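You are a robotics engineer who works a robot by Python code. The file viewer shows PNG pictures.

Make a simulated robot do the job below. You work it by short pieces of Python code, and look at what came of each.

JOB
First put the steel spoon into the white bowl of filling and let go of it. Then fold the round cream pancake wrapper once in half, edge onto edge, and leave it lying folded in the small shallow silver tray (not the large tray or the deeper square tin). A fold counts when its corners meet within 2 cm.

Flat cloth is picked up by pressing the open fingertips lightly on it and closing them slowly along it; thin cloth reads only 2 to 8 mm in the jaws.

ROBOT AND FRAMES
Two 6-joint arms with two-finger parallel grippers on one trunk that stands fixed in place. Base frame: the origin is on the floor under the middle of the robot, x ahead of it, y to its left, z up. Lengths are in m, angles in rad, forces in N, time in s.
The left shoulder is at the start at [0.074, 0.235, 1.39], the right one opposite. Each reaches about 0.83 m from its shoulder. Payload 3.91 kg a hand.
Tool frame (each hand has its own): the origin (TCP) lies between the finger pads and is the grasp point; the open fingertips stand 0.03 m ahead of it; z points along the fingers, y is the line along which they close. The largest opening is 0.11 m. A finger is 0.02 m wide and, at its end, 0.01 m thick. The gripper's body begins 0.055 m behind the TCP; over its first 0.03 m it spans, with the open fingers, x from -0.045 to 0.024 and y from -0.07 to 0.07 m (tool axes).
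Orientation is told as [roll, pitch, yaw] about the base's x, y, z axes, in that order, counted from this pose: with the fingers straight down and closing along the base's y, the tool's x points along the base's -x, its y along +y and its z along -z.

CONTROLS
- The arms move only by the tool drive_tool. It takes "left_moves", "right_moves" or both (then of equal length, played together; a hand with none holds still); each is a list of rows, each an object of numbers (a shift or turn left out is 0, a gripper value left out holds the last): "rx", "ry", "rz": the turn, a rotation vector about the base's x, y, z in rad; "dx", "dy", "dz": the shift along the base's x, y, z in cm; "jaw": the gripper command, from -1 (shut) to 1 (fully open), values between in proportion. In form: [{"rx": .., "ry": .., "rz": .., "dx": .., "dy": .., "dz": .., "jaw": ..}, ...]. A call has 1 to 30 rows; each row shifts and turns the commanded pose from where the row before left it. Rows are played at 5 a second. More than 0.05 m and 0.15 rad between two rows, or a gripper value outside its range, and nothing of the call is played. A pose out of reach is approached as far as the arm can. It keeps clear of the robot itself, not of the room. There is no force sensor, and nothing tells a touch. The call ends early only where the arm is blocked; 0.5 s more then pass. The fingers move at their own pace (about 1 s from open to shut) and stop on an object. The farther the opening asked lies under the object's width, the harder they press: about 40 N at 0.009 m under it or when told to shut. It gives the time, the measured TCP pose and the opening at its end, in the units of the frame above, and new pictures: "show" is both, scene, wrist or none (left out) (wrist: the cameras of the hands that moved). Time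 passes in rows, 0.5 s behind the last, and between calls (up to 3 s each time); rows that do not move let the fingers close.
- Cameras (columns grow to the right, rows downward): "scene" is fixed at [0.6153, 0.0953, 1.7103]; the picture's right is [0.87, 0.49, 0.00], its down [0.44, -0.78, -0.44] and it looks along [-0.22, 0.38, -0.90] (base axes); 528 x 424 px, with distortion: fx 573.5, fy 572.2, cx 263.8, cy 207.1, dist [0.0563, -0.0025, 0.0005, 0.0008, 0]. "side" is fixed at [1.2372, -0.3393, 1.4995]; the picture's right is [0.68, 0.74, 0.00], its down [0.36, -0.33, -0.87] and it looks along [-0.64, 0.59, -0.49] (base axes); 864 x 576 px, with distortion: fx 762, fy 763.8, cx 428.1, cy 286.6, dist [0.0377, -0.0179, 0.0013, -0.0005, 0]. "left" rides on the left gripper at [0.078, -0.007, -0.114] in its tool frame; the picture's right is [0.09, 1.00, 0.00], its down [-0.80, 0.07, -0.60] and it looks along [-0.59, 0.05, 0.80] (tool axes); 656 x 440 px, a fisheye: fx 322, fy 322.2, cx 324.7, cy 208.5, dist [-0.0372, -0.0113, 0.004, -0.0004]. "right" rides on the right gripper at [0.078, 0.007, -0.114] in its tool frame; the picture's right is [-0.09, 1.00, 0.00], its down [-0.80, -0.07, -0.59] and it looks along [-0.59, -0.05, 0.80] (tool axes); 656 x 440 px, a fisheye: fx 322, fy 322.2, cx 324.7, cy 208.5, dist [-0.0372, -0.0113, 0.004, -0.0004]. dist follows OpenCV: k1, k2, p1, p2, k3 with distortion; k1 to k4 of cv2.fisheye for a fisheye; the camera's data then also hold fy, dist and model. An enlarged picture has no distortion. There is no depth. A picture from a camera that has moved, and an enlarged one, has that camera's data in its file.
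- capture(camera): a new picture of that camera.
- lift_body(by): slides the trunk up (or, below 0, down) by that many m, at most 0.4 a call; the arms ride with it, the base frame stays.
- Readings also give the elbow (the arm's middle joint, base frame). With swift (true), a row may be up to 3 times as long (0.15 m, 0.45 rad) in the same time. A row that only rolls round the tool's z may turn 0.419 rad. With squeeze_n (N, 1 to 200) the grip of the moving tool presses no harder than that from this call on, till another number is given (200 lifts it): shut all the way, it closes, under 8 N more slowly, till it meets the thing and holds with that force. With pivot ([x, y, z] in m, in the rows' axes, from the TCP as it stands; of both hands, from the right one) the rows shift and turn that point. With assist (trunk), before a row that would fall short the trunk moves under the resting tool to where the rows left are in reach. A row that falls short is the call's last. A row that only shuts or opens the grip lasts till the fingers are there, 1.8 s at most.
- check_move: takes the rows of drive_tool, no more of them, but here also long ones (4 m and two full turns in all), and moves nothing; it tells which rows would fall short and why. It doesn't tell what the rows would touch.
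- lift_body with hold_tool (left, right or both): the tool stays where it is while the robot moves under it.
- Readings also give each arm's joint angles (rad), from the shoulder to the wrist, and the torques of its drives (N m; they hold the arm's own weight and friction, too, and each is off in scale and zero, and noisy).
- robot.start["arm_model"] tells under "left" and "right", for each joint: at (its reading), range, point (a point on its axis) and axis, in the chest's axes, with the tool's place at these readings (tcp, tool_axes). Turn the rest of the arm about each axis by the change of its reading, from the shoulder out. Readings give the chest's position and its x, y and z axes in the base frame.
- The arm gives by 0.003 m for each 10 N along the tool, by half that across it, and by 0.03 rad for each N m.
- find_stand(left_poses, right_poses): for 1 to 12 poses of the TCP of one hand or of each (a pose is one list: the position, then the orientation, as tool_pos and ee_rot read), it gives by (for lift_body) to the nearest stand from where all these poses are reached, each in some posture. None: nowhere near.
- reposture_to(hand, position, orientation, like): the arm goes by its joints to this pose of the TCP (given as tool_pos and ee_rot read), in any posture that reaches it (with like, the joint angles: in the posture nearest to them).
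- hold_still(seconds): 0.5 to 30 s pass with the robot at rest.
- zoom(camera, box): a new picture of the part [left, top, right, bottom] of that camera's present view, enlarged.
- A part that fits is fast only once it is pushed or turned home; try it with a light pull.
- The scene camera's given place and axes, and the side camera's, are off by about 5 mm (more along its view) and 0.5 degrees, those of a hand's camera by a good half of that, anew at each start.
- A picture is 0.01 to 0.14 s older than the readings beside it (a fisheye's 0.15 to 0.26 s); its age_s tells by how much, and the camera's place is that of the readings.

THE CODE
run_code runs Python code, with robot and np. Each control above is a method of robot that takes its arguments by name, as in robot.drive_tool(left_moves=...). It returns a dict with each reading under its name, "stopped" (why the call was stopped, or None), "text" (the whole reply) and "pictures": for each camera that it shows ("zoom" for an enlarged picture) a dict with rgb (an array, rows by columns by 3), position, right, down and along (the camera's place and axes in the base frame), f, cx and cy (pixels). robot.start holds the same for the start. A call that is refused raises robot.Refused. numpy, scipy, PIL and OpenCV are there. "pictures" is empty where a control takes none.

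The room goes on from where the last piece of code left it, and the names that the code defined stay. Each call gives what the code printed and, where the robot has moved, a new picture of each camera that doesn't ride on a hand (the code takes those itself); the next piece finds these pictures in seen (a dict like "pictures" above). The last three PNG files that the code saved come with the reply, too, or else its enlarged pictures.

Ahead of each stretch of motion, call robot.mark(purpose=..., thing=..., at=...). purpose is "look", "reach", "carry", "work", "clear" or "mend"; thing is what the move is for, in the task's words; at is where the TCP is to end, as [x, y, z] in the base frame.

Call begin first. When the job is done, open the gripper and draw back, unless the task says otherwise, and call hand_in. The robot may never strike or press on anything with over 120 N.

Request:
begin()

```text
The code runs in /workdir/runs/start0.
clock: 0.0
left_tool_pos: [0.2727, 0.4079, 1.042]
left_ee_rot: [-0.002, 0.002, 0.002]
left_gripper_width: 0.11
left_joint angles: [-0.346, 1.082, 0.0, 2.3, 0.997, -1.613, 0.546]
left_joint torques: [2.2, 13.19, 0.51, 2.68, -0.09, -0.02, -0.04]
left_elbow: [0.0133, 0.5439, 1.2335]
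right_tool_pos: [0.5951, 0.0703, 1.1501]
right_ee_rot: [-0.001, 0.004, -0.002]
right_gripper_width: 0.11
right_joint angles: [1.082, -0.368, 0.0, 0.991, -0.068, -2.018, 0.51]
right_joint torques: [18.21, -1.25, -1.97, 4.43, 0.13, 0.03, -0.29]
right_elbow: [0.3561, -0.0658, 1.2341]
trunk travel left (down, up): [-0.884, 0.056]
chest position: [0.0039, 0.0036, 1.3891]
chest axes: [[1.0, 0.0, -0.0033], [0.0, 1.0, -0.0026], [0.0033, 0.0026, 1.0]]
at 0 s; pictures: scene, side
```

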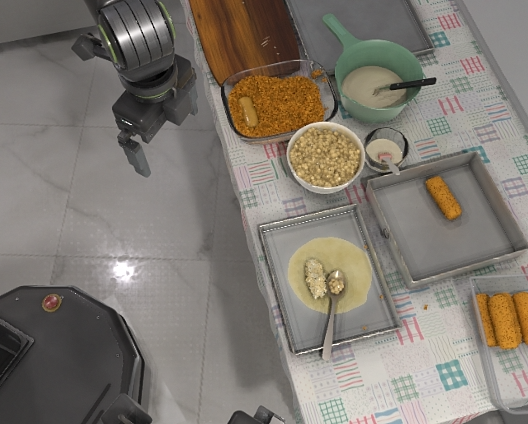

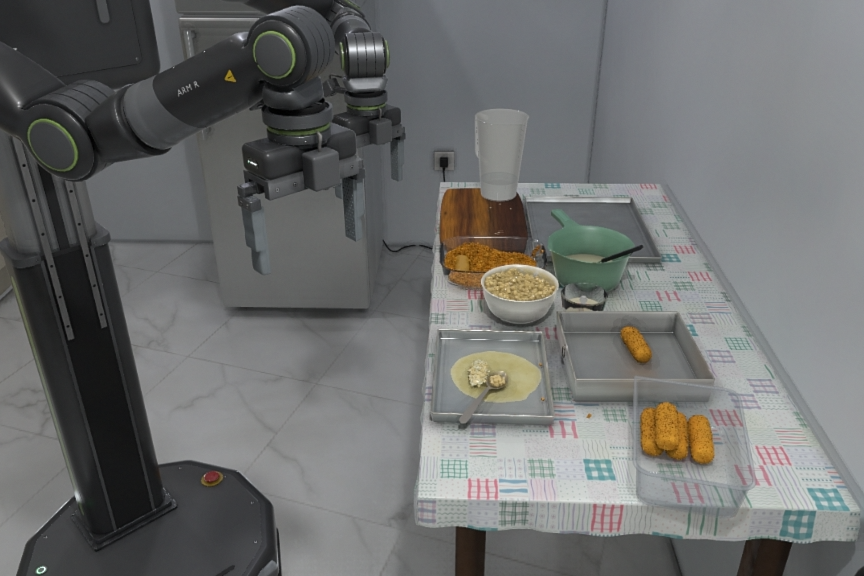

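```python
import numpy as np, cv2
from PIL import Image
print(robot.start.keys())
print(robot.start['text'])
for k,p in robot.start['pictures'].items():
    print(k,{a:(b if a!='rgb' else b.shape) for a,b in p.items()})
z1=robot.zoom(camera='scene',box=[245,190,415,370])
z2=robot.zoom(camera='side',box=[420,310,570,440])
z3=robot.zoom(camera='scene',box=[265,100,415,220])
for z in (z1,z2,z3):
    p=z['pictures']['zoom'];print({a:(b if a!='rgb' else b.shape) for a,b in p.items()})
print(robot.start['arm_model'])
```

```text
dict_keys(['stopped', 'text', 'clock', 'left_tool_pos', 'left_ee_rot', 'left_gripper_width', 'left_joint angles', 'left_joint torques', 'left_elbow', 'right_tool_pos', 'right_ee_rot', 'right_gripper_width', 'right_joint angles', 'right_joint torques', 'right_elbow', 'trunk travel left (down, up)', 'chest position', 'chest axes', 'pictures', 'arm_model'])
clock: 0.0
left_tool_pos: [0.2727, 0.4079, 1.042]
left_ee_rot: [-0.002, 0.002, 0.002]
left_gripper_width: 0.11
left_joint angles: [-0.346, 1.082, 0.0, 2.3, 0.997, -1.613, 0.546]
left_joint torques: [2.2, 13.19, 0.51, 2.68, -0.09, -0.02, -0.04]
left_elbow: [0.0133, 0.5439, 1.2335]
right_tool_pos: [0.5951, 0.0703, 1.1501]
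right_ee_rot: [-0.001, 0.004, -0.002]
right_gripper_width: 0.11
right_joint angles: [1.082, -0.368, 0.0, 0.991, -0.068, -2.018, 0.51]
right_joint torques: [18.21, -1.25, -1.97, 4.43, 0.13, 0.03, -0.29]
right_elbow: [0.3561, -0.0658, 1.2341]
trunk travel left (down, up): [-0.884, 0.056]
chest position: [0.0039, 0.0036, 1.3891]
chest axes: [[1.0, 0.0, -0.0033], [0.0, 1.0, -0.0026], [0.0033, 0.0026, 1.0]]
scene {'position': array([0.6153, 0.0953, 1.7103]), 'right': array([0.8696, 0.4937, 0.    ]), 'down': array([ 0.4435, -0.7811, -0.4395]), 'along': array([-0.217 ,  0.3822, -0.8982]), 'f': 573.5, 'cx': 263.8, 'cy': 207.1, 'fy': 572.2, 'dist': array([ 0.0563, -0.0025,  0.0005,  0.0008,  0.    ]), 'model': 'radial', 'age_s': 0.023, 'rgb': (424, 528, 3)}
right {'position': array([0.5178, 0.0788, 1.2629]), 'right': array([ 0.0894,  0.996 , -0.0017]), 'down': array([ 0.8016, -0.0709,  0.5936]), 'along': array([ 0.5911, -0.0545, -0.8048]), 'f': 322.0, 'cx': 324.7, 'cy': 208.5, 'fy': 322.2, 'dist': array([-0.0372, -0.0113,  0.004 , -0.0004]), 'model': 'fisheye', 'age_s': 0.239, 'rgb': (440, 656, 3)}
left {'position': array([0.196 , 0.4029, 1.1567]), 'right': array([-8.780e-02,  9.961e-01, -3.000e-04]), 'down': array([0.8018, 0.0708, 0.5933]), 'along': array([ 0.5911,  0.0519, -0.8049]), 'f': 322.0, 'cx': 324.7, 'cy': 208.5, 'fy': 322.2, 'dist': array([-0.0372, -0.0113,  0.004 , -0.0004]), 'model': 'fisheye', 'age_s': 0.24, 'rgb': (440, 656, 3)}
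side {'position': array([ 1.2372, -0.3393,  1.4995]), 'right': array([0.6767, 0.7363, 0.    ]), 'down': array([ 0.3582, -0.3292, -0.8737]), 'along': array([-0.6433,  0.5912, -0.4865]), 'f': 762.0, 'cx': 428.1, 'cy': 286.6, 'fy': 763.8, 'dist': array([ 0.0377, -0.0179,  0.0013, -0.0005,  0.    ]), 'model': 'radial', 'age_s': 0.046, 'rgb': (576, 864, 3)}
{'position': array([0.6153, 0.0953, 1.7103]), 'right': array([0.8696, 0.4937, 0.    ]), 'down': array([ 0.4435, -0.7811, -0.4395]), 'along': array([-0.217 ,  0.3822, -0.8982]), 'f': 1357.1, 'cx': 108.2, 'cy': 40.4, 'age_s': 0.023, 'rgb': (425, 528, 3)}
{'position': array([ 1.2372, -0.3393,  1.4995]), 'right': array([0.6767, 0.7363, 0.    ]), 'down': array([ 0.3582, -0.3292, -0.8737]), 'along': array([-0.6433,  0.5912, -0.4865]), 'f': 3392.0, 'cx': 134.5, 'cy': -103.9, 'age_s': 0.046, 'rgb': (576, 864, 3)}
{'position': array([0.6153, 0.0953, 1.7103]), 'right': array([0.8696, 0.4937, 0.    ]), 'down': array([ 0.4435, -0.7811, -0.4395]), 'along': array([-0.217 ,  0.3822, -0.8982]), 'f': 2027.8, 'cx': -4.2, 'cy': 379.0, 'age_s': 0.023, 'rgb': (425, 528, 3)}
{'left': {'at': [-0.34575, 1.08176, 0.0, 2.29982, 0.99728, -1.61181, 0.54594], 'range': [[-1.15192, 2.96706], [-0.40143, 2.56563], [0.0, 0.0], [0.03491, 2.51327], [-2.86234, 2.86234], [-2.00713, 2.00713], [-3.00197, 3.00197]], 'point': [[0.0755, 0.1613, 0.0009], [0.0696, 0.2311, 0.002], [0.0458, 0.3229, -0.0431], [0.009, 0.5387, -0.1548], [0.0974, 0.5047, -0.1615], [0.2657, 0.4023, -0.1529], [0.266, 0.4025, -0.2079]], 'axis': [[0.0008, -0.9683, -0.25], [0.9419, 0.0847, -0.3251], [0.0, 0.0, 0.0], [-0.2478, -0.4784, -0.8425], [-0.8536, 0.519, -0.0437], [-0.5193, -0.8546, -0.0061], [-0.0054, -0.0038, 1.0]], 'slides': [False, False, False, False, False, False, False], 'tcp': [0.2668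, 0.4031, -0.3429], 'tool_axes': [[-1.0, 0.0001, -0.0054], [0.0001, 1.0, 0.0038], [0.0054, 0.0038, -1.0]]}, 'right': {'at': [1.08176, -0.36844, 0.0, 0.9917, -0.06859, -2.0176, 0.50964], 'range': [[-1.15192, 2.96706], [-0.40143, 2.56563], [0.0, 0.0], [0.03491, 2.51327], [-2.86234, 2.86234], [-2.00713, 2.00713], [-3.00197, 3.00197]], 'point': [[0.0755, -0.1687, 0.0], [0.0907, -0.2364, 0.0088], [0.1664, -0.1872, -0.0449], [0.3524, -0.0681, -0.1529], [0.4322, -0.0221, -0.1302], [0.5871, 0.0641, -0.0438], [0.5874, 0.0644, -0.0988]], 'axis': [[-0.0008, -0.9696, 0.2448], [-0.4671, -0.2161, -0.8574], [0.0, 0.0, 0.0], [0.512, -0.8566, -0.063], [0.7854, 0.4373, 0.438], [0.487, -0.8734, -0.0013], [0.0051, 0.0044, -1.0]], 'slides': [False, False, False, False, False, False, False], 'tcp': [0.5881, 0.065, -0.2338], 'tool_axes': [[-1.0, 0.0011, -0.0051], [0.0011, 1.0, 0.0044], [0.0051, 0.0044, -1.0]]}}
at 0 s; pictures: 002_zoom.png, 003_zoom.png, 004_zoom.png
```

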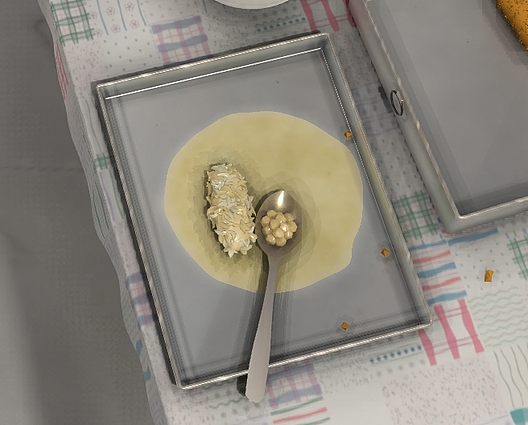

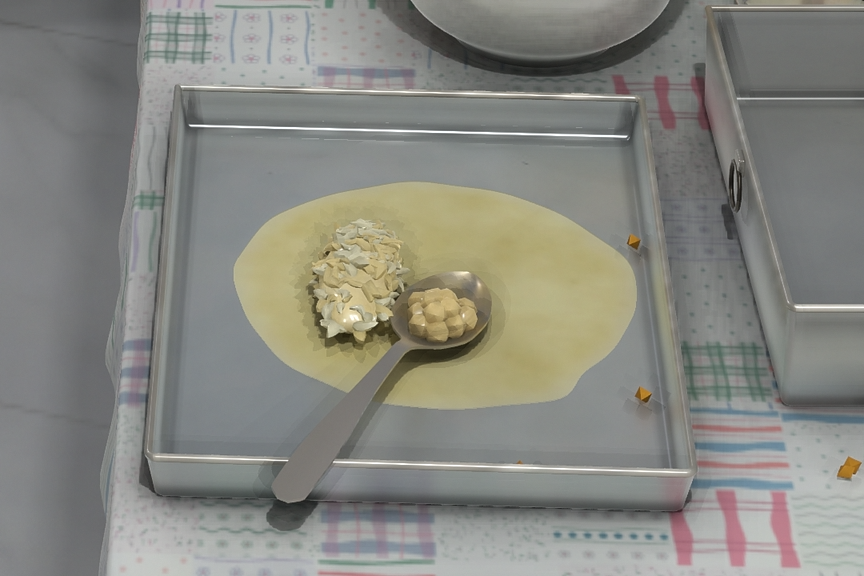

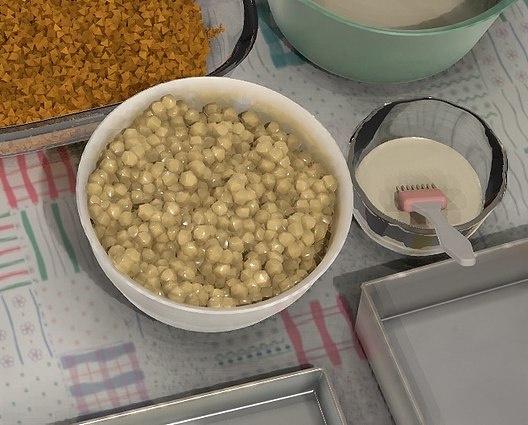

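```python
def ray(p,u,v):
    m=p.get('model')
    fx=p['f'];fy=p.get('fy',fx)
    K=np.array([[fx,0,p['cx']],[0,fy,p['cy']],[0,0,1.]])
    pt=np.array([[[u,v]]],float)
    if m=='radial': x,y=cv2.undistortPoints(pt,K,np.array(p['dist'],float))[0,0]
    elif m=='fisheye': x,y=cv2.fisheye.undistortPoints(pt,K,np.array(p['dist'],float).reshape(4,1))[0,0]
    else: x=(u-p['cx'])/fx;y=(v-p['cy'])/fy
    d=x*np.array(p['right'])+y*np.array(p['down'])+np.array(p['along'])
    return np.array(p['position'],float),d/np.linalg.norm(d)
def onz(p,u,v,z):
    o,d=ray(p,u,v);return o+d*(z-o[2])/d[2]
def tri(*obs):
    A=np.zeros((3,3));b=np.zeros(3);rs=[]
    for p,u,v in obs:
        o,d=ray(p,u,v);M=np.eye(3)-np.outer(d,d);A+=M;b+=M@o;rs.append((o,d))
    X=np.linalg.solve(A,b)
    return X,[float(np.linalg.norm(np.cross(X-o,d))) for o,d in rs]
def proj(p,X):
    X=np.atleast_2d(np.array(X,float))-np.array(p['position'])
    c=np.stack([X@np.array(p['right']),X@np.array(p['down']),X@np.array(p['along'])],1)
    m=p.get('model');fx=p['f'];fy=p.get('fy',fx)
    K=np.array([[fx,0,p['cx']],[0,fy,p['cy']],[0,0,1.]])
    if m=='radial': return cv2.projectPoints(c,np.zeros(3),np.zeros(3),K,np.array(p['dist'],float))[0][:,0]
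    if m=='fisheye': return cv2.fisheye.projectPoints(c[None],np.zeros(3),np.zeros(3),K,np.array(p['dist'],float).reshape(4,1))[0][0]
    return np.stack([c[:,0]/c[:,2]*fx+p['cx'],c[:,1]/c[:,2]*fy+p['cy']],1)
np.set_printoptions(precision=4,suppress=True)
A=z1['pictures']['zoom'];B=z2['pictures']['zoom'];C=z3['pictures']['zoom']
pts={'tray far-left':((95,84),(178,88)),'tray far-right':((326,34),(641,98)),'tray near-right':((431,321),(694,472)),'tray near-left':((179,388),(147,456)),
'spoon end':((254,401),(288,499)),'neck':((274,257),(404,345)),'spoon tip':((282,189),(466,272)),'crumb1':((348,134),(634,242)),'crumb2':((385,252),(644,395)),'crumb table':((489,275),(850,467)),'wrap notch':((352,263),(574,389))}
for k,(a,b) in pts.items():
    print(k,*tri((A,*a),(B,*b)))
for k in ['left','right']:
    Image.fromarray(robot.start['pictures'][k]['rgb']).save(f'st_{k}.png')
z4=robot.zoom(camera='side',box=[460,240,610,340])
D=z4['pictures']['zoom']
Image.fromarray(D['rgb']).save('D.png')
```

```text
tray far-left [0.3958 0.4593 0.7651] [0.001145027928291771, 0.0011450279282918]
tray far-right [0.532  0.5832 0.7705] [0.00012405340955570668, 0.00012405340955590717]
tray near-right [0.6934 0.4183 0.7666] [0.0005145849564680629, 0.0005145849564677921]
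tray near-left [0.5607 0.2891 0.7656] [0.00062559233316709, 0.0006255923331671512]
spoon end [0.61   0.3071 0.7664] [0.00010666099554063391, 0.00010666099554067801]
neck [0.5749 0.4044 0.7629] [0.002219027061536677, 0.002219027061536816]
spoon tip [0.5573 0.4552 0.7611] [0.001240233923687397, 0.0012402339236874623]
crumb1 [0.5814 0.5226 0.755 ] [0.00033926411599690575, 0.0003392641159968521]
crumb2 [0.6445 0.4525 0.7541] [6.720005611057614e-05, 6.720005611052876e-05]
crumb table [0.7177 0.4752 0.7522] [0.0006329139047359466, 0.0006329139047360913]
wrap notch [0.6276 0.4327 0.7573] [0.0008516804191786147, 0.0008516804191787952]
at 0 s; pictures: st_left.png, st_right.png, D.png
```

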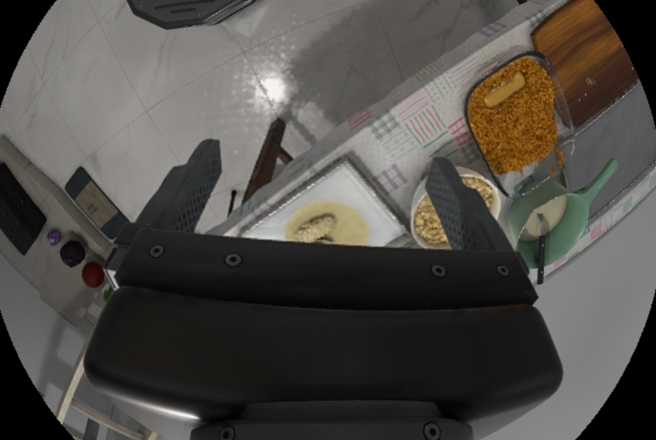

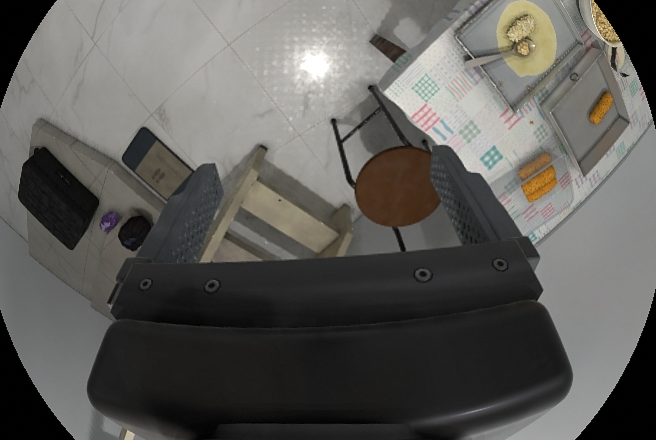

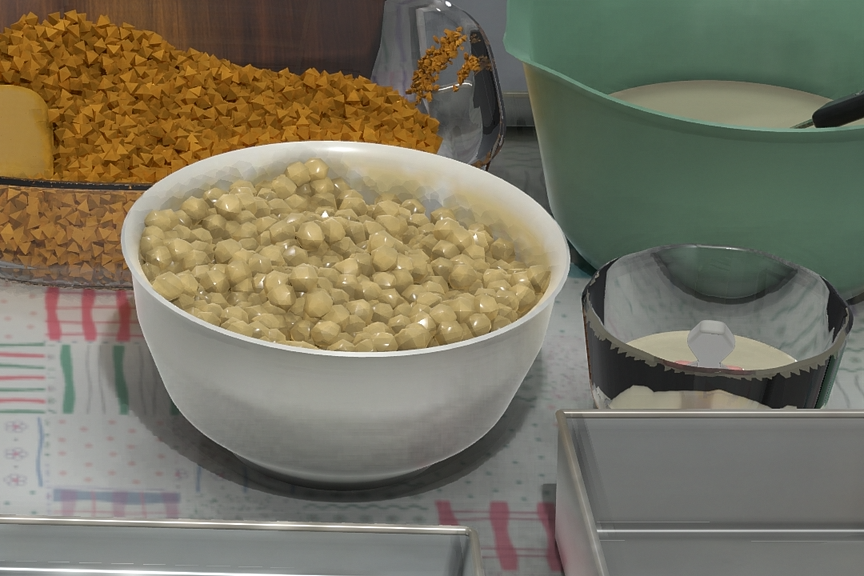

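```python
from scipy.optimize import least_squares
rimC=[(77,190),(80,160),(100,120),(135,93),(170,81),(215,76),(260,85),(300,103),(335,140),(352,185),(350,225),(330,266),(295,293),(255,308),(210,311),(160,301),(115,271),(88,231)]
rimD=[(122,240),(135,205),(170,174),(230,152),(330,141),(420,150),(490,172),(545,208),(570,255),(555,296),(510,328),(440,350),(360,357),(280,350),(200,323),(145,287)]
def res(q):
    r=[]
    for p,L in((C,rimC),(D,rimD)):
        for u,v in L:
            X=onz(p,u,v,q[2]);r.append(np.hypot(X[0]-q[0],X[1]-q[1])-q[3])
    return r
s=least_squares(res,[.45,.6,.82,.07]);print(s.x,np.std(s.fun))
bowl=s.x
wA=[(165,195),(170,165),(190,140),(225,117),(262,111),(300,118),(335,138),(355,160),(363,195),(360,225),(351,263),(325,281),(290,291),(250,291),(215,278),(185,246),(170,220)]
wB=[(234,272),(245,245),(275,215),(330,195),(410,182),(480,189),(540,207),(590,235),(630,262),(637,295),(625,335),(595,368),(574,389),(540,403),(460,409),(390,404),(330,387),(280,360),(250,323)]
def res(q):
    r=[]
    for p,L in((A,wA),(B,wB)):
        for u,v in L:
            X=onz(p,u,v,q[2]);r.append(np.hypot(X[0]-q[0],X[1]-q[1])-q[3])
    return r
s=least_squares(res,[.55,.43,.755,.07]);print(s.x,np.std(s.fun))
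for p,L in((A,wA),(B,wB)):
    print(np.array([onz(p,u,v,s.x[2]) for u,v in L]))
z5=robot.zoom(camera='scene',box=[290,255,370,365])
z6=robot.zoom(camera='side',box=[448,352,523,432])
E=z5['pictures']['zoom'];F=z6['pictures']['zoom']
Image.fromarray(E['rgb']).resize((1056,850),Image.BICUBIC).save('E.png')
Image.fromarray(F['rgb']).save('F.png')
```

```text
[0.4441 0.6215 0.8213 0.071 ] 0.001117431347713068
[0.5503 0.4455 0.7534 0.0733] 0.0020050536669256208
[[0.484  0.412  0.7534]
 [0.4759 0.4348 0.7534]
 [0.4795 0.46   0.7534]
 [0.4939 0.4899 0.7534]
 [0.5162 0.5083 0.7534]
 [0.5441 0.5174 0.7534]
 [0.5744 0.5157 0.7534]
 [0.5951 0.507  0.7534]
 [0.6121 0.4847 0.7534]
 [0.62   0.4624 0.7534]
 [0.6265 0.433  0.7534]
 [0.6158 0.4115 0.7534]
 [0.5971 0.3924 0.7534]
 [0.5721 0.3782 0.7534]
 [0.5457 0.3743 0.7534]
 [0.5155 0.3847 0.7534]
 [0.4965 0.3968 0.7534]]
[[0.4905 0.3978 0.7534]
 [0.4807 0.4132 0.7534]
 [0.4741 0.4358 0.7534]
 [0.4789 0.4613 0.7534]
 [0.4938 0.4909 0.7534]
 [0.5157 0.5075 0.7534]
 [0.5398 0.5154 0.7534]
 [0.5654 0.5152 0.7534]
 [0.5874 0.5128 0.7534]
 [0.6029 0.4984 0.7534]
 [0.6161 0.4759 0.7534]
 [0.6217 0.4526 0.7534]
 [0.6247 0.4376 0.7534]
 [0.6219 0.4225 0.7534]
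 [0.605  0.3989 0.7534]
 [0.5861 0.3827 0.7534]
 [0.5647 0.374  0.7534]
 [0.5412 0.372  0.7534]
 [0.5177 0.3798 0.7534]]
at 0 s; pictures: E.png, F.png
```

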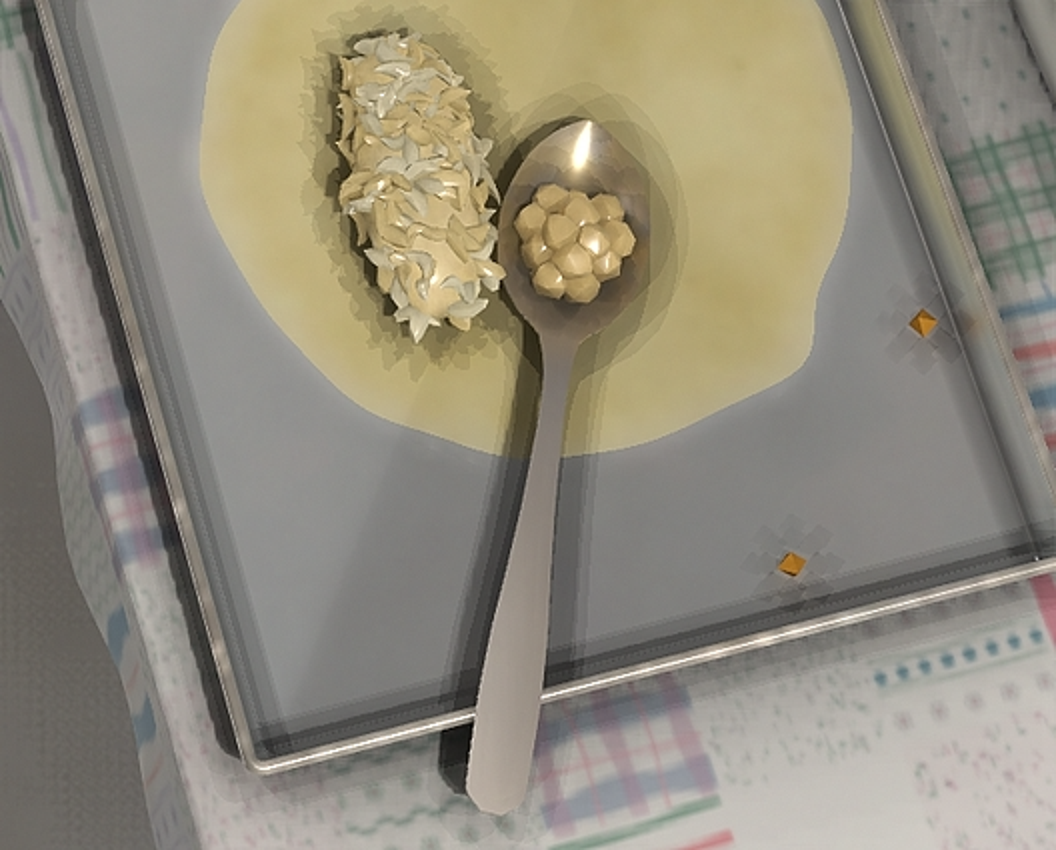

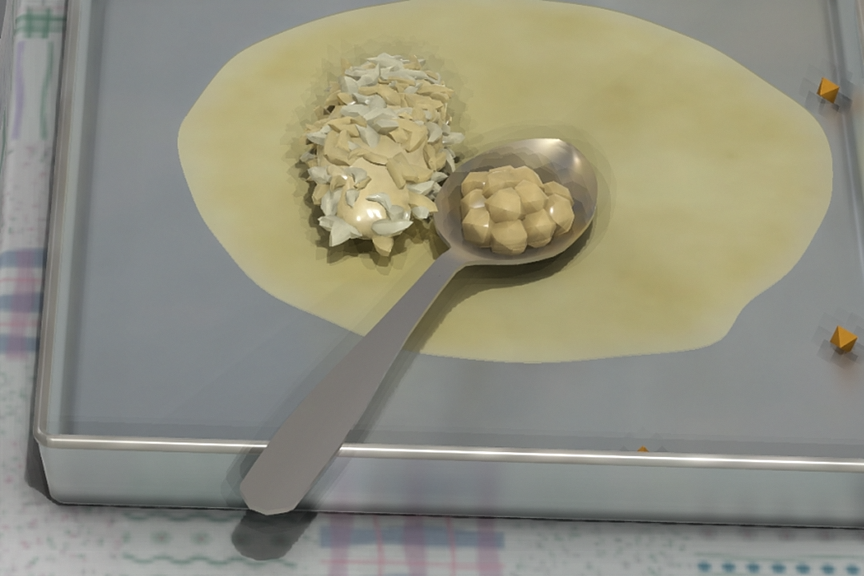

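```python
from scipy.spatial.transform import Rotation as Rot
Wc=np.array([0.5503,0.4455,0.7534])
ang=np.radians(43.9);U=np.array([np.cos(ang),np.sin(ang),0]);V=np.array([-np.sin(ang),np.cos(ang),0]);Z=np.array([0,0,1.])
def topview(p,c,half,n=800,z=None,grid=True):
    t=np.linspace(-half,half,n);a,b=np.meshgrid(t,-t)
    X=np.array(c)+a[...,None]*U+b[...,None]*V
    if z is not None:X[...,2]=z
    uv=proj(p,X.reshape(-1,3)).reshape(n,n,2).astype(np.float32)
    im=cv2.remap(p['rgb'],uv[...,0],uv[...,1],cv2.INTER_CUBIC)
    if grid:
        for g in np.arange(-0.2,0.2001,0.02):
            if abs(g)<half:
                k=int(round((g+half)/(2*half)*(n-1)))
                cv2.line(im,(k,0),(k,8),(255,0,0),1);cv2.putText(im,f'{g*100:.0f}',(k-8,22),0,0.4,(255,0,0),1)
                cv2.line(im,(0,n-1-k),(8,n-1-k),(255,0,0),1);cv2.putText(im,f'{g*100:.0f}',(10,n-1-k+4),0,0.4,(255,0,0),1)
    return im
G=robot.zoom(camera='scene',box=[275,230,385,320])['pictures']['zoom']
H=robot.zoom(camera='side',box=[444,338,548,412])['pictures']['zoom']
Image.fromarray(np.hstack([topview(G,Wc,0.1),topview(H,Wc,0.1)])).save('top.png')
bc=np.array([bowl[0],bowl[1],0.81])
Image.fromarray(np.hstack([topview(C,bc,0.08,700),topview(D,bc,0.08,700)])).save('topb.png')
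R0=np.diag([-1.,1,-1])
def Rof(rpy): return Rot.from_euler('xyz',rpy).as_matrix()@R0
def rpyof(R): return Rot.from_matrix(R@R0.T).as_euler('xyz')
def pose(p,R): return list(map(float,p))+list(map(float,rpyof(R)))
Rs=Rof([0,0,np.radians(-70.4)]);Rf=Rof([0,0,np.radians(-46)])
def tilt(R,deg,axis): return Rot.from_rotvec(np.radians(deg)*np.array(axis)).as_matrix()@R
P=[pose([0.589,0.365,0.786],Rs),pose([0.46,0.58,0.845],Rs),pose(Wc+0.06*U+0.03*Z,Rf),pose(Wc-0.09*U+0.04*Z,tilt(Rf,-60,V))]
print(tilt(Rf,-60,V)[:,2],U)
print(robot.find_stand(left_poses=P)['text'])
```

```text
[ 0.624   0.6005 -0.5   ] [0.7206 0.6934 0.    ]
by: None
at 0 s; pictures: scene, side, top.png, topb.png
```

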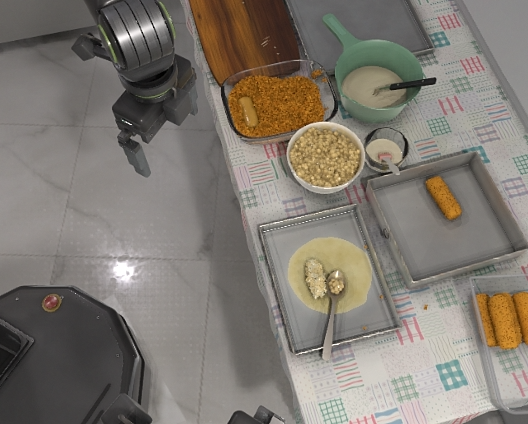

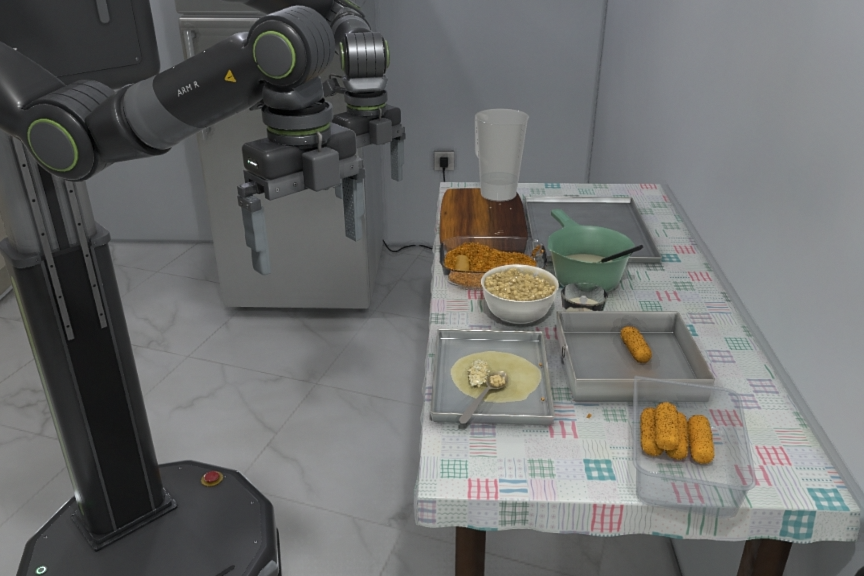

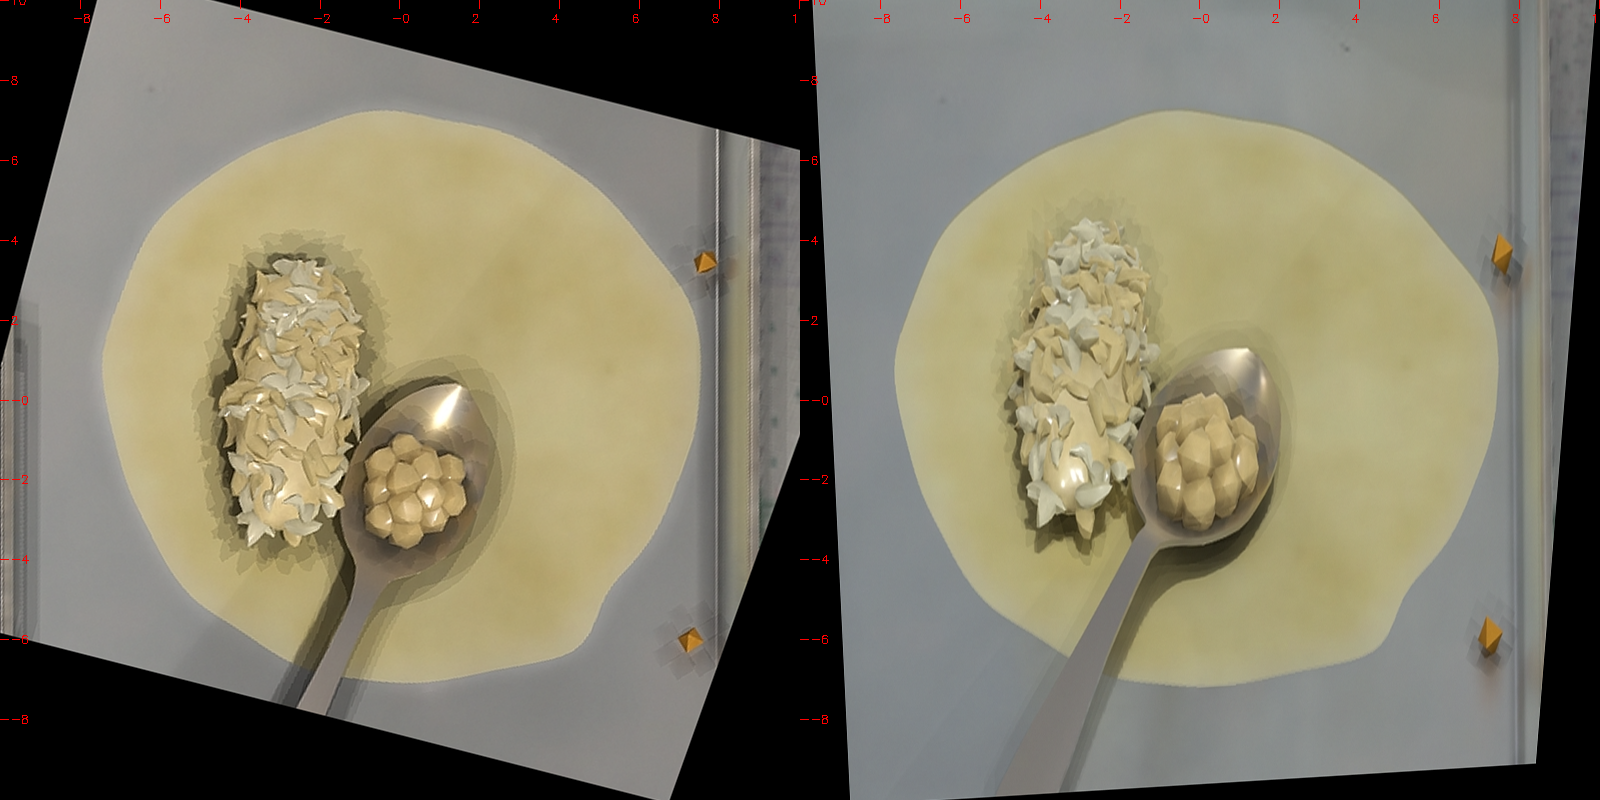

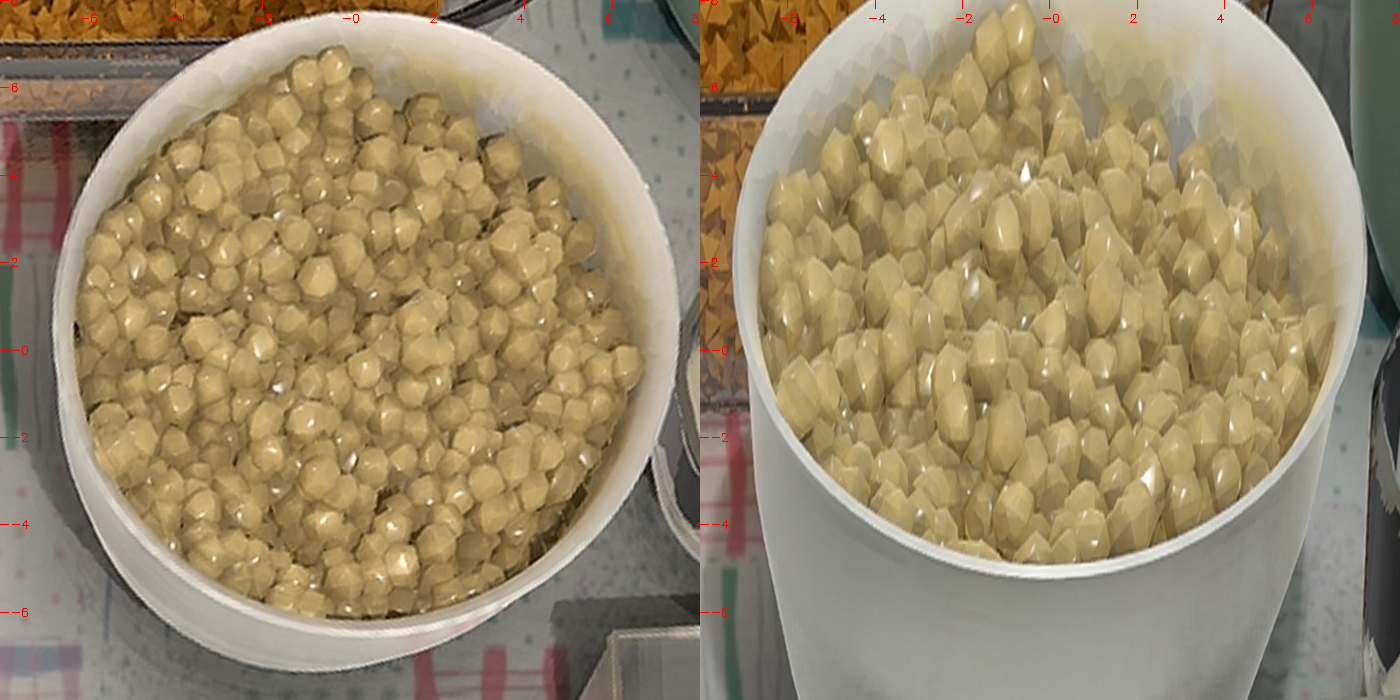

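```python
for p in P: print(np.round(p,3),robot.find_stand(left_poses=[p])['text'])
for t in (0,15,30,45,60):
    print(t,robot.find_stand(left_poses=[pose(Wc+0.06*U+0.03*Z,tilt(Rf,-t,V))])['by'],robot.find_stand(left_poses=[pose(Wc-0.09*U+0.04*Z,tilt(Rf,-t,V))])['by'])
am=robot.start['arm_model']['left']
def fk(q,chest,axes):
    Rm=np.eye(3);t=np.zeros(3);pts=[]
    for i in range(7):
        a=np.array(am['axis'][i]);p=np.array(am['point'][i])
        pts.append(Rm@p+t)
        if np.linalg.norm(a)<.5: continue
        Ri=Rot.from_rotvec(a/np.linalg.norm(a)*(q[i]-am['at'][i])).as_matrix()
        t=t+Rm@(p-Ri@p);Rm=Rm@Ri
    Ca=np.array(axes).T
    tcp=Ca@(Rm@np.array(am['tcp'])+t)+chest
    return tcp,Ca@Rm@np.array(am['tool_axes']).T,[Ca@x+chest for x in pts]
ch=np.array(robot.start['chest position']);ax=robot.start['chest axes']
print(fk(am['at'],ch,ax))
def ik(p,R,dz,q0):
    idx=[0,1,3,4,5,6];rg=np.array(am['range'])[idx]
    def f(x):
        q=np.zeros(7);q[idx]=x
        t,Rr,_=fk(q,ch+np.array([0,0,dz]),ax)
        return np.r_[t-p,0.2*Rot.from_matrix(Rr@R.T).as_rotvec()]
    s=least_squares(f,np.clip(np.array(q0)[idx],rg[:,0]+1e-3,rg[:,1]-1e-3),bounds=(rg[:,0],rg[:,1]))
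    q=np.zeros(7);q[idx]=s.x
    return q,np.linalg.norm(s.fun)
for dz in (-0.15,-0.2,-0.25,-0.3,-0.35,-0.4):
    print('dz',dz);q=am['at']
    for p in P+[pose(Wc-0.09*U+0.04*Z,tilt(Rf,-45,V))]:
        q,e=ik(np.array(p[:3]),Rof(p[3:]),dz,q);print('  ',q.round(2),round(e,4),fk(q,ch+[0,0,dz],ax)[2][3].round(2))
```

```text
[ 0.589  0.365  0.786  0.     0.    -1.229] by: -0.2
[ 0.46   0.58   0.845  0.     0.    -1.229] by: -0.3
[ 0.594  0.487  0.783  0.     0.    -0.803] by: -0.3
[ 0.485  0.383  0.793  1.047 -0.002 -0.804] by: -0.1
0 -0.3 -0.2
15 -0.4 -0.1
30 -0.3 -0.1
45 -0.3 -0.1
60 -0.3 -0.1
(array([0.2696, 0.4058, 1.0443]), array([[-1.    ,  0.0001,  0.0021],
       [ 0.0001,  1.    ,  0.0012],
       [-0.0021,  0.0012, -1.    ]]), [array([0.0794, 0.1649, 1.3893]), array([0.0735, 0.2347, 1.3903]), array([0.0496, 0.3264, 1.345 ]), array([0.0124, 0.5419, 1.2329]), array([0.1008, 0.5079, 1.226 ]), array([0.2691, 0.4055, 1.2343]), array([0.2692, 0.4056, 1.1793])])
dz -0.15
   [ 0.59  0.37  0.    1.    0.35 -1.61 -1.28] 0.0 [0.3  0.34 0.98]
   [ 0.28  0.9   0.    1.21  0.86 -1.61 -1.44] 0.0 [0.18 0.5  1.04]
   [ 0.72  0.55  0.    0.59  0.48 -1.41 -1.11] 0.0 [0.33 0.39 1.04]
   [-0.06  0.09  0.    1.7  -0.75 -0.93 -0.54] 0.0 [0.08 0.27 0.89]
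   [ 0.    0.17  0.    1.75 -0.4  -1.21 -0.71] 0.0 [0.1  0.3  0.89]
dz -0.2
   [ 0.6   0.4   0.    1.15  0.38 -1.76 -1.24] 0.0 [0.3  0.35 0.94]
   [ 0.28  0.98  0.    1.31  0.95 -1.7  -1.38] 0.0 [0.18 0.52 1.01]
   [ 0.68  0.6   0.    0.81  0.51 -1.58 -1.04] 0.0 [0.31 0.41 0.99]
   [-0.05  0.11  0.    1.86 -0.66 -1.07 -0.67] 0.0 [0.08 0.27 0.84]
   [ 0.03  0.21  0.    1.9  -0.35 -1.37 -0.77] 0.0 [0.11 0.31 0.85]
dz -0.25
   [ 0.63  0.44  0.    1.26  0.42 -1.9  -1.21] 0.0 [0.31 0.36 0.9 ]
   [ 0.31  1.06  0.    1.38  1.03 -1.77 -1.32] 0.0 [0.18 0.54 0.99]
   [ 0.69  0.64  0.    0.95  0.55 -1.72 -1.  ] 0.0 [0.31 0.42 0.95]
   [-0.02  0.13  0.    2.   -0.6  -1.22 -0.77] 0.0 [0.09 0.28 0.79]
   [ 0.08  0.25  0.    2.02 -0.3  -1.54 -0.81] 0.0 [0.13 0.32 0.8 ]
dz -0.3
   [ 0.67  0.48  0.    1.33  0.48 -2.01 -1.17] 0.0021 [0.32 0.37 0.87]
   [ 0.35  1.14  0.    1.42  1.11 -1.85 -1.28] 0.0 [0.18 0.55 0.96]
   [ 0.72  0.68  0.    1.04  0.58 -1.85 -0.96] 0.0 [0.31 0.43 0.91]
   [ 0.04  0.17  0.    2.12 -0.54 -1.39 -0.85] 0.0 [0.11 0.29 0.75]
   [ 0.15  0.31  0.    2.12 -0.25 -1.71 -0.83] 0.0 [0.15 0.34 0.76]
dz -0.35
   [ 0.7   0.54  0.    1.4   0.59 -2.01 -1.12] 0.0249 [0.32 0.39 0.83]
   [ 0.42  1.21  0.    1.44  1.18 -1.93 -1.25] 0.0 [0.19 0.56 0.94]
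   [ 0.77  0.73  0.    1.1   0.62 -1.95 -0.93] 0.0 [0.32 0.44 0.88]
   [ 0.13  0.23  0.    2.22 -0.49 -1.57 -0.91] 0.0 [0.15 0.31 0.7 ]
   [ 0.25  0.38  0.    2.2  -0.19 -1.89 -0.84] 0.0 [0.19 0.36 0.73]
dz -0.4
   [ 0.73  0.62  0.    1.47  0.73 -2.01 -1.05] 0.0443 [0.32 0.41 0.8 ]
   [ 0.5   1.26  0.    1.44  1.24 -2.01 -1.23] 0.0012 [0.19 0.56 0.92]
   [ 0.82  0.77  0.    1.14  0.67 -2.01 -0.91] 0.0099 [0.33 0.45 0.85]
   [ 0.24  0.3   0.    2.3  -0.44 -1.76 -0.96] 0.0 [0.19 0.33 0.67]
   [ 0.34  0.46  0.    2.26 -0.12 -2.01 -0.82] 0.0083 [0.22 0.38 0.7 ]
at 0 s; pictures: scene, side
```

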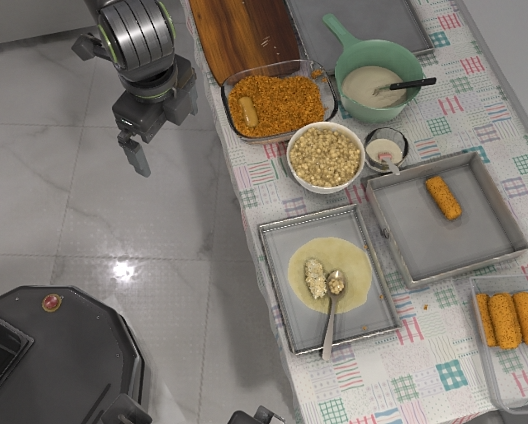

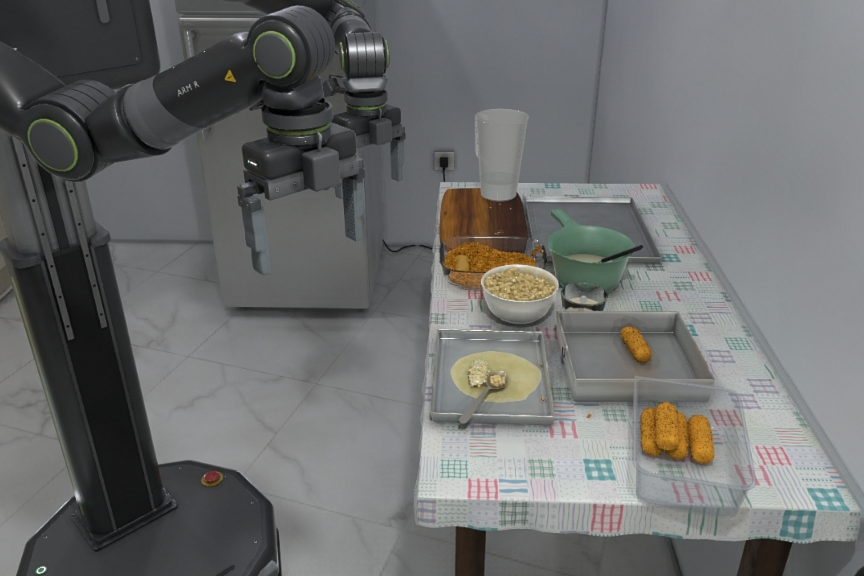

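```python
from scipy.spatial.transform import Slerp
from scipy.interpolate import CubicSpline, PchipInterpolator
S={'r':robot.start}
def cur():
    r=S['r'];return np.array(r['left_tool_pos']),Rof(r['left_ee_rot'])
def jw(w): return float(np.clip(2*w/0.11-1,-1,1))
def rows_from(poses,start=None):
    p0,Ra=start if start is not None else cur();rows=[]
    for it in poses:
        p,R=it[0],it[1]
        d=(np.array(p)-p0)*100;rv=Rot.from_matrix(R@Ra.T).as_rotvec()
        row=dict(dx=float(d[0]),dy=float(d[1]),dz=float(d[2]),rx=float(rv[0]),ry=float(rv[1]),rz=float(rv[2]))
        if len(it)>2 and it[2] is not None: row['jaw']=jw(it[2])
        rows.append(row);p0,Ra=np.array(p),R
    return rows
def path(wps,n,w=None,start=None,ease=True):
    p0,Ra=start if start is not None else cur()
    Ps=np.array([p0]+[np.array(x[0],float) for x in wps]);Rr=Rot.from_matrix([Ra]+[x[1] for x in wps])
    seg=np.linalg.norm(np.diff(Ps,axis=0),axis=1)+0.1*np.array([(Rr[i+1]*Rr[i].inv()).magnitude() for i in range(len(wps))])
    s=np.r_[0,np.cumsum(seg)];s/=s[-1]
    f=PchipInterpolator(s,Ps);sl=Slerp(s,Rr)
    t=np.arange(1,n+1)/n
    tt=0.3*t+0.7*(1-np.cos(np.pi*t))/2 if ease else t
    tt=np.clip(tt,0,1)
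    out=[]
    for k,x in enumerate(tt):
        ww=None if w is None else w[0]+(w[1]-w[0])*min(1,t[k]*1.2)
        out.append((f(x),sl(x).as_matrix(),ww))
    return out
def show(r):
    for k in ('stopped','clock','left_tool_pos','left_ee_rot','left_gripper_width','left_joint angles','left_joint torques','chest position'): print(k,r.get(k))
def drive(poses,start=None,**kw):
    rows=rows_from(poses,start)
    r=robot.drive_tool(left_moves=rows,**kw);S['r']=r;S['cmd']=(np.array(poses[-1][0]),poses[-1][1]);show(r);return r
gs=np.array([0.5885,0.3665,0.786])
robot.mark(purpose='reach',thing='steel spoon',at=gs.tolist())
r=robot.lift_body(by=-0.17);S['r']=r;show(r)
ps=path([([0.50,0.375,0.865],Rof([0,0,np.radians(-55)])),([gs[0],gs[1],0.825],Rs)],14,w=(0.11,0.036))
c=robot.check_move(left_moves=rows_from(ps));print(c['text'])
```

```text
stopped None
clock 2.7
left_tool_pos [0.2739, 0.4094, 0.8728]
left_ee_rot [-0.002, 0.002, 0.002]
left_gripper_width 0.11
left_joint angles [-0.346, 1.082, 0.0, 2.297, 0.998, -1.611, 0.543]
left_joint torques [1.86, 12.78, 0.3, 2.45, -0.17, -0.02, -0.09]
chest position [0.0046, 0.0037, 1.2201]
every row is in reach
at 3 s; pictures: scene, side
```

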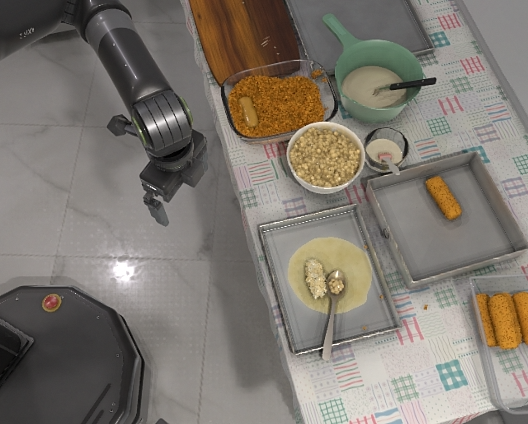

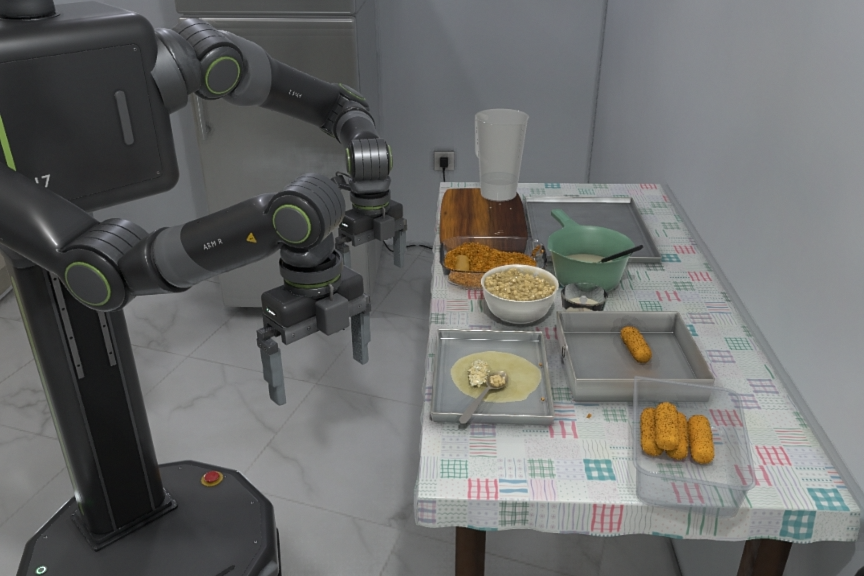

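```python
r=drive(ps,show='wrist')
L1=r['pictures']['left'];r1=r
def save(p,name,s=1,marks=None):
    im=p['rgb'].copy()
    if s!=1: im=cv2.resize(im,None,fx=s,fy=s,interpolation=cv2.INTER_CUBIC)
    if marks is not None:
        for u,v in proj(p,marks):
            cv2.drawMarker(im,(int(round((u+.5)*s-.5)),int(round((v+.5)*s-.5))),(255,0,0),cv2.MARKER_CROSS,10,1)
    Image.fromarray(im).save(name)
L1=robot.capture(camera='left')['pictures']['left']
known=np.array([[0.3958,0.4593,0.766],[0.532,0.5832,0.767],[0.6934,0.4183,0.7666],[0.5607,0.2891,0.766],[0.61,0.3071,0.7664],[0.5749,0.4044,0.7629],[0.5573,0.4552,0.7611],[0.5814,0.5226,0.755],[0.6445,0.4525,0.7541],[0.7177,0.4752,0.7522],[gs[0],gs[1],0.765]])
save(L1,'L1.png',2,known)
Z1=robot.zoom(camera='side',box=[410,290,590,440])['pictures']['zoom']
p,R=cur()
w=r['left_gripper_width']
tips=[p+R@np.array([a,s*(w/2+b),0.03]) for s in(-1,1) for a in(-.01,.01) for b in (0,.01)]
save(Z1,'Z1.png',1,tips)
```

```text
stopped None
clock 6.6
left_tool_pos [0.588, 0.3655, 0.8252]
left_ee_rot [-0.002, 0.0, -1.233]
left_gripper_width 0.0355
left_joint angles [0.586, 0.41, 0.0, 1.215, 0.393, -1.808, -1.23]
left_joint torques [17.63, 8.64, 0.4, 4.79, -0.18, -0.07, -0.02]
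chest position [0.0049, 0.0028, 1.2184]
at 7 s; pictures: scene, side, L1.png, Z1.png
```

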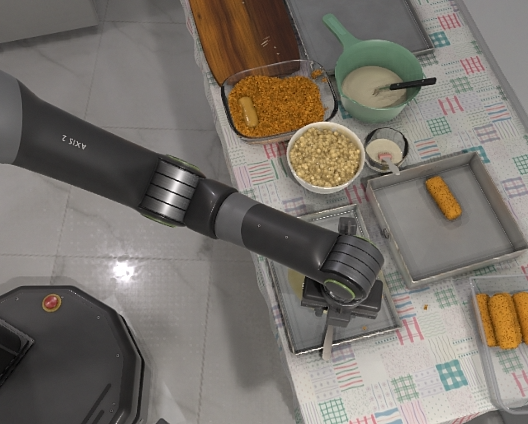

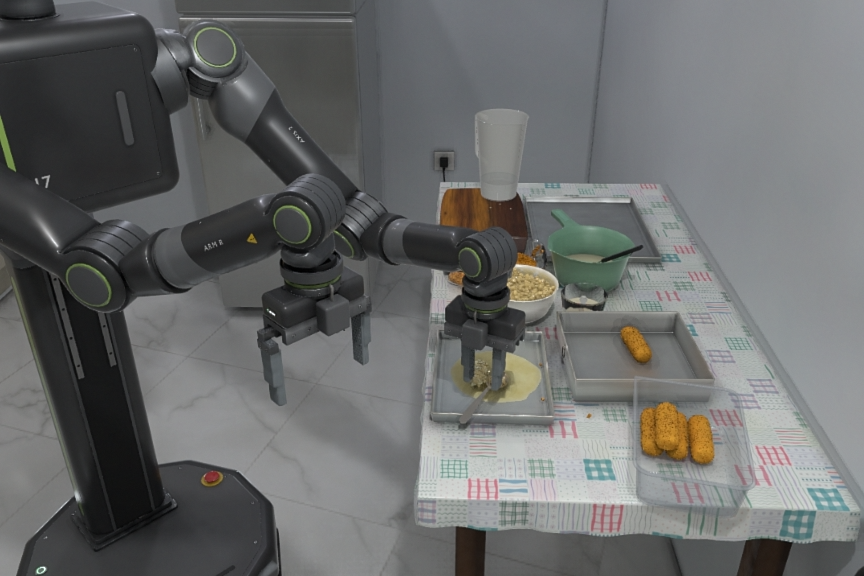

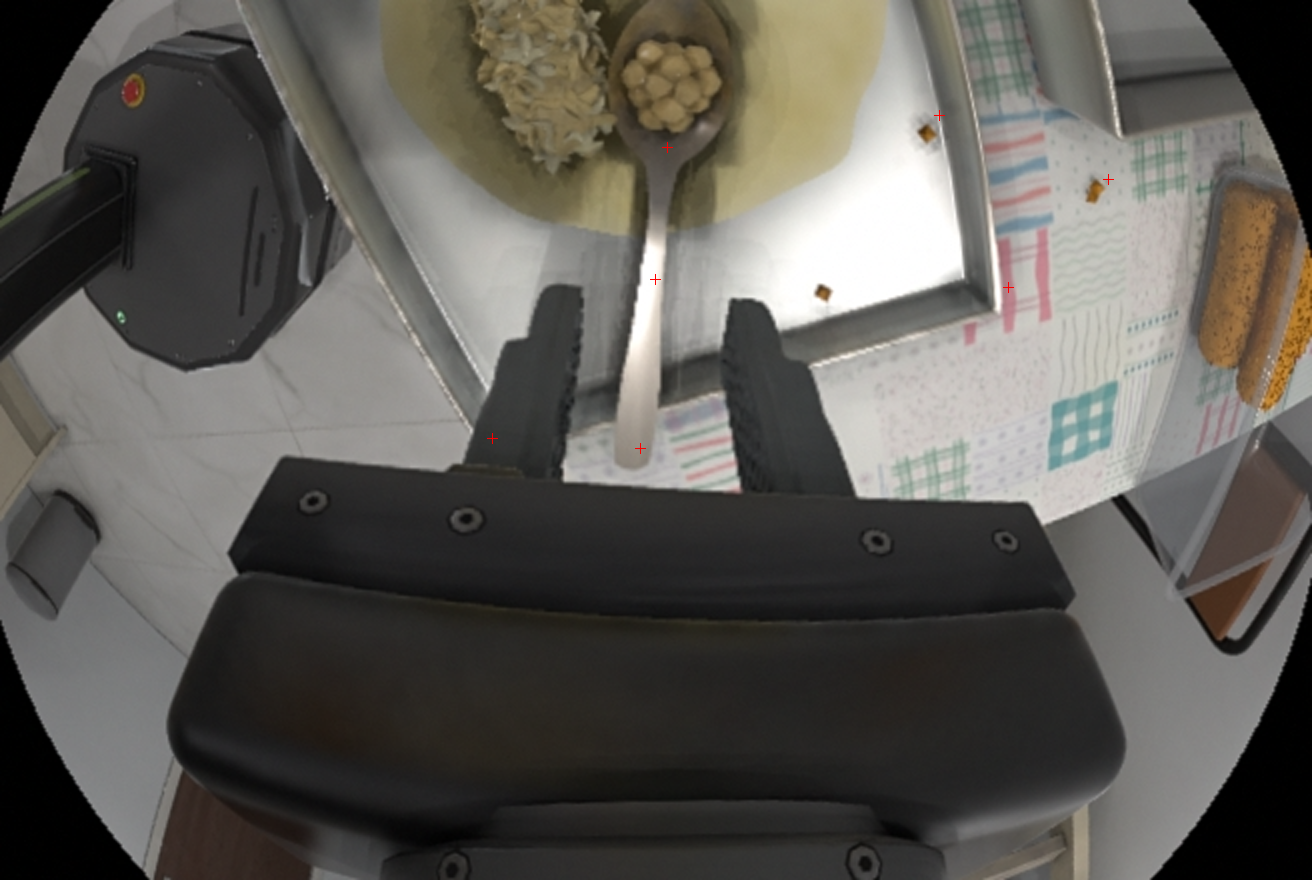

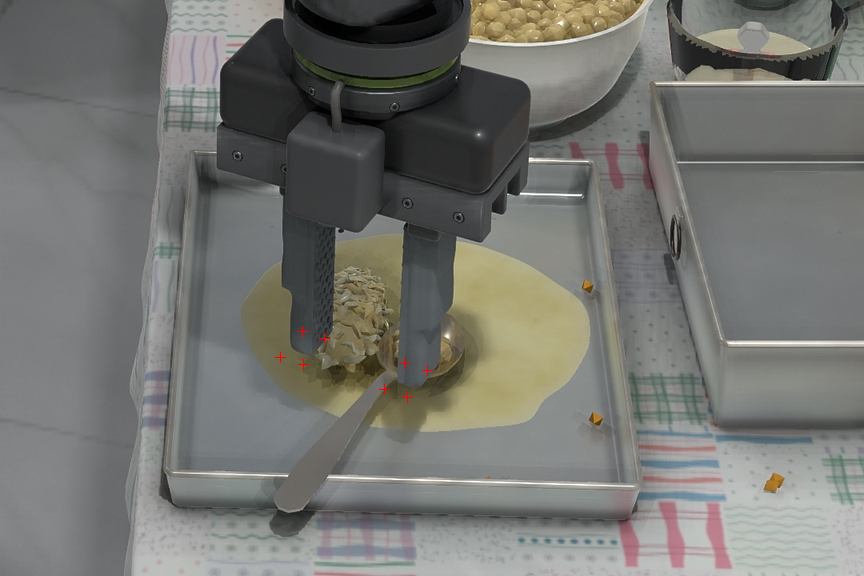

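```python
Z1b=robot.zoom(camera='side',box=[455,355,515,400])['pictures']['zoom']
save(Z1b,'Z1b.png',1,tips)
L1z=robot.zoom(camera='left',box=[245,110,425,245])['pictures']['zoom']
save(L1z,'L1z.png',2,tips)
Rr1=robot.capture(camera='right')['pictures']['right']
save(Rr1,'R1.png',2,known)
print(proj(Z1b,tips),proj(L1z,tips)*2)
```

```text
[[194.0748 380.4716]
 [119.1133 356.9633]
 [265.0475 293.613 ]
 [190.8092 270.7056]
 [464.4607 465.2661]
 [541.8529 489.5367]
 [532.7698 376.2231]
 [609.3837 399.8636]] [[341.6283 685.7497]
 [211.2437 676.2355]
 [347.9593 447.1159]
 [207.711  436.0839]
 [798.0509 719.055 ]
 [924.8365 728.3066]
 [838.393  485.6935]
 [974.4836 496.3984]]
at 7 s; pictures: Z1b.png, L1z.png, R1.png
```

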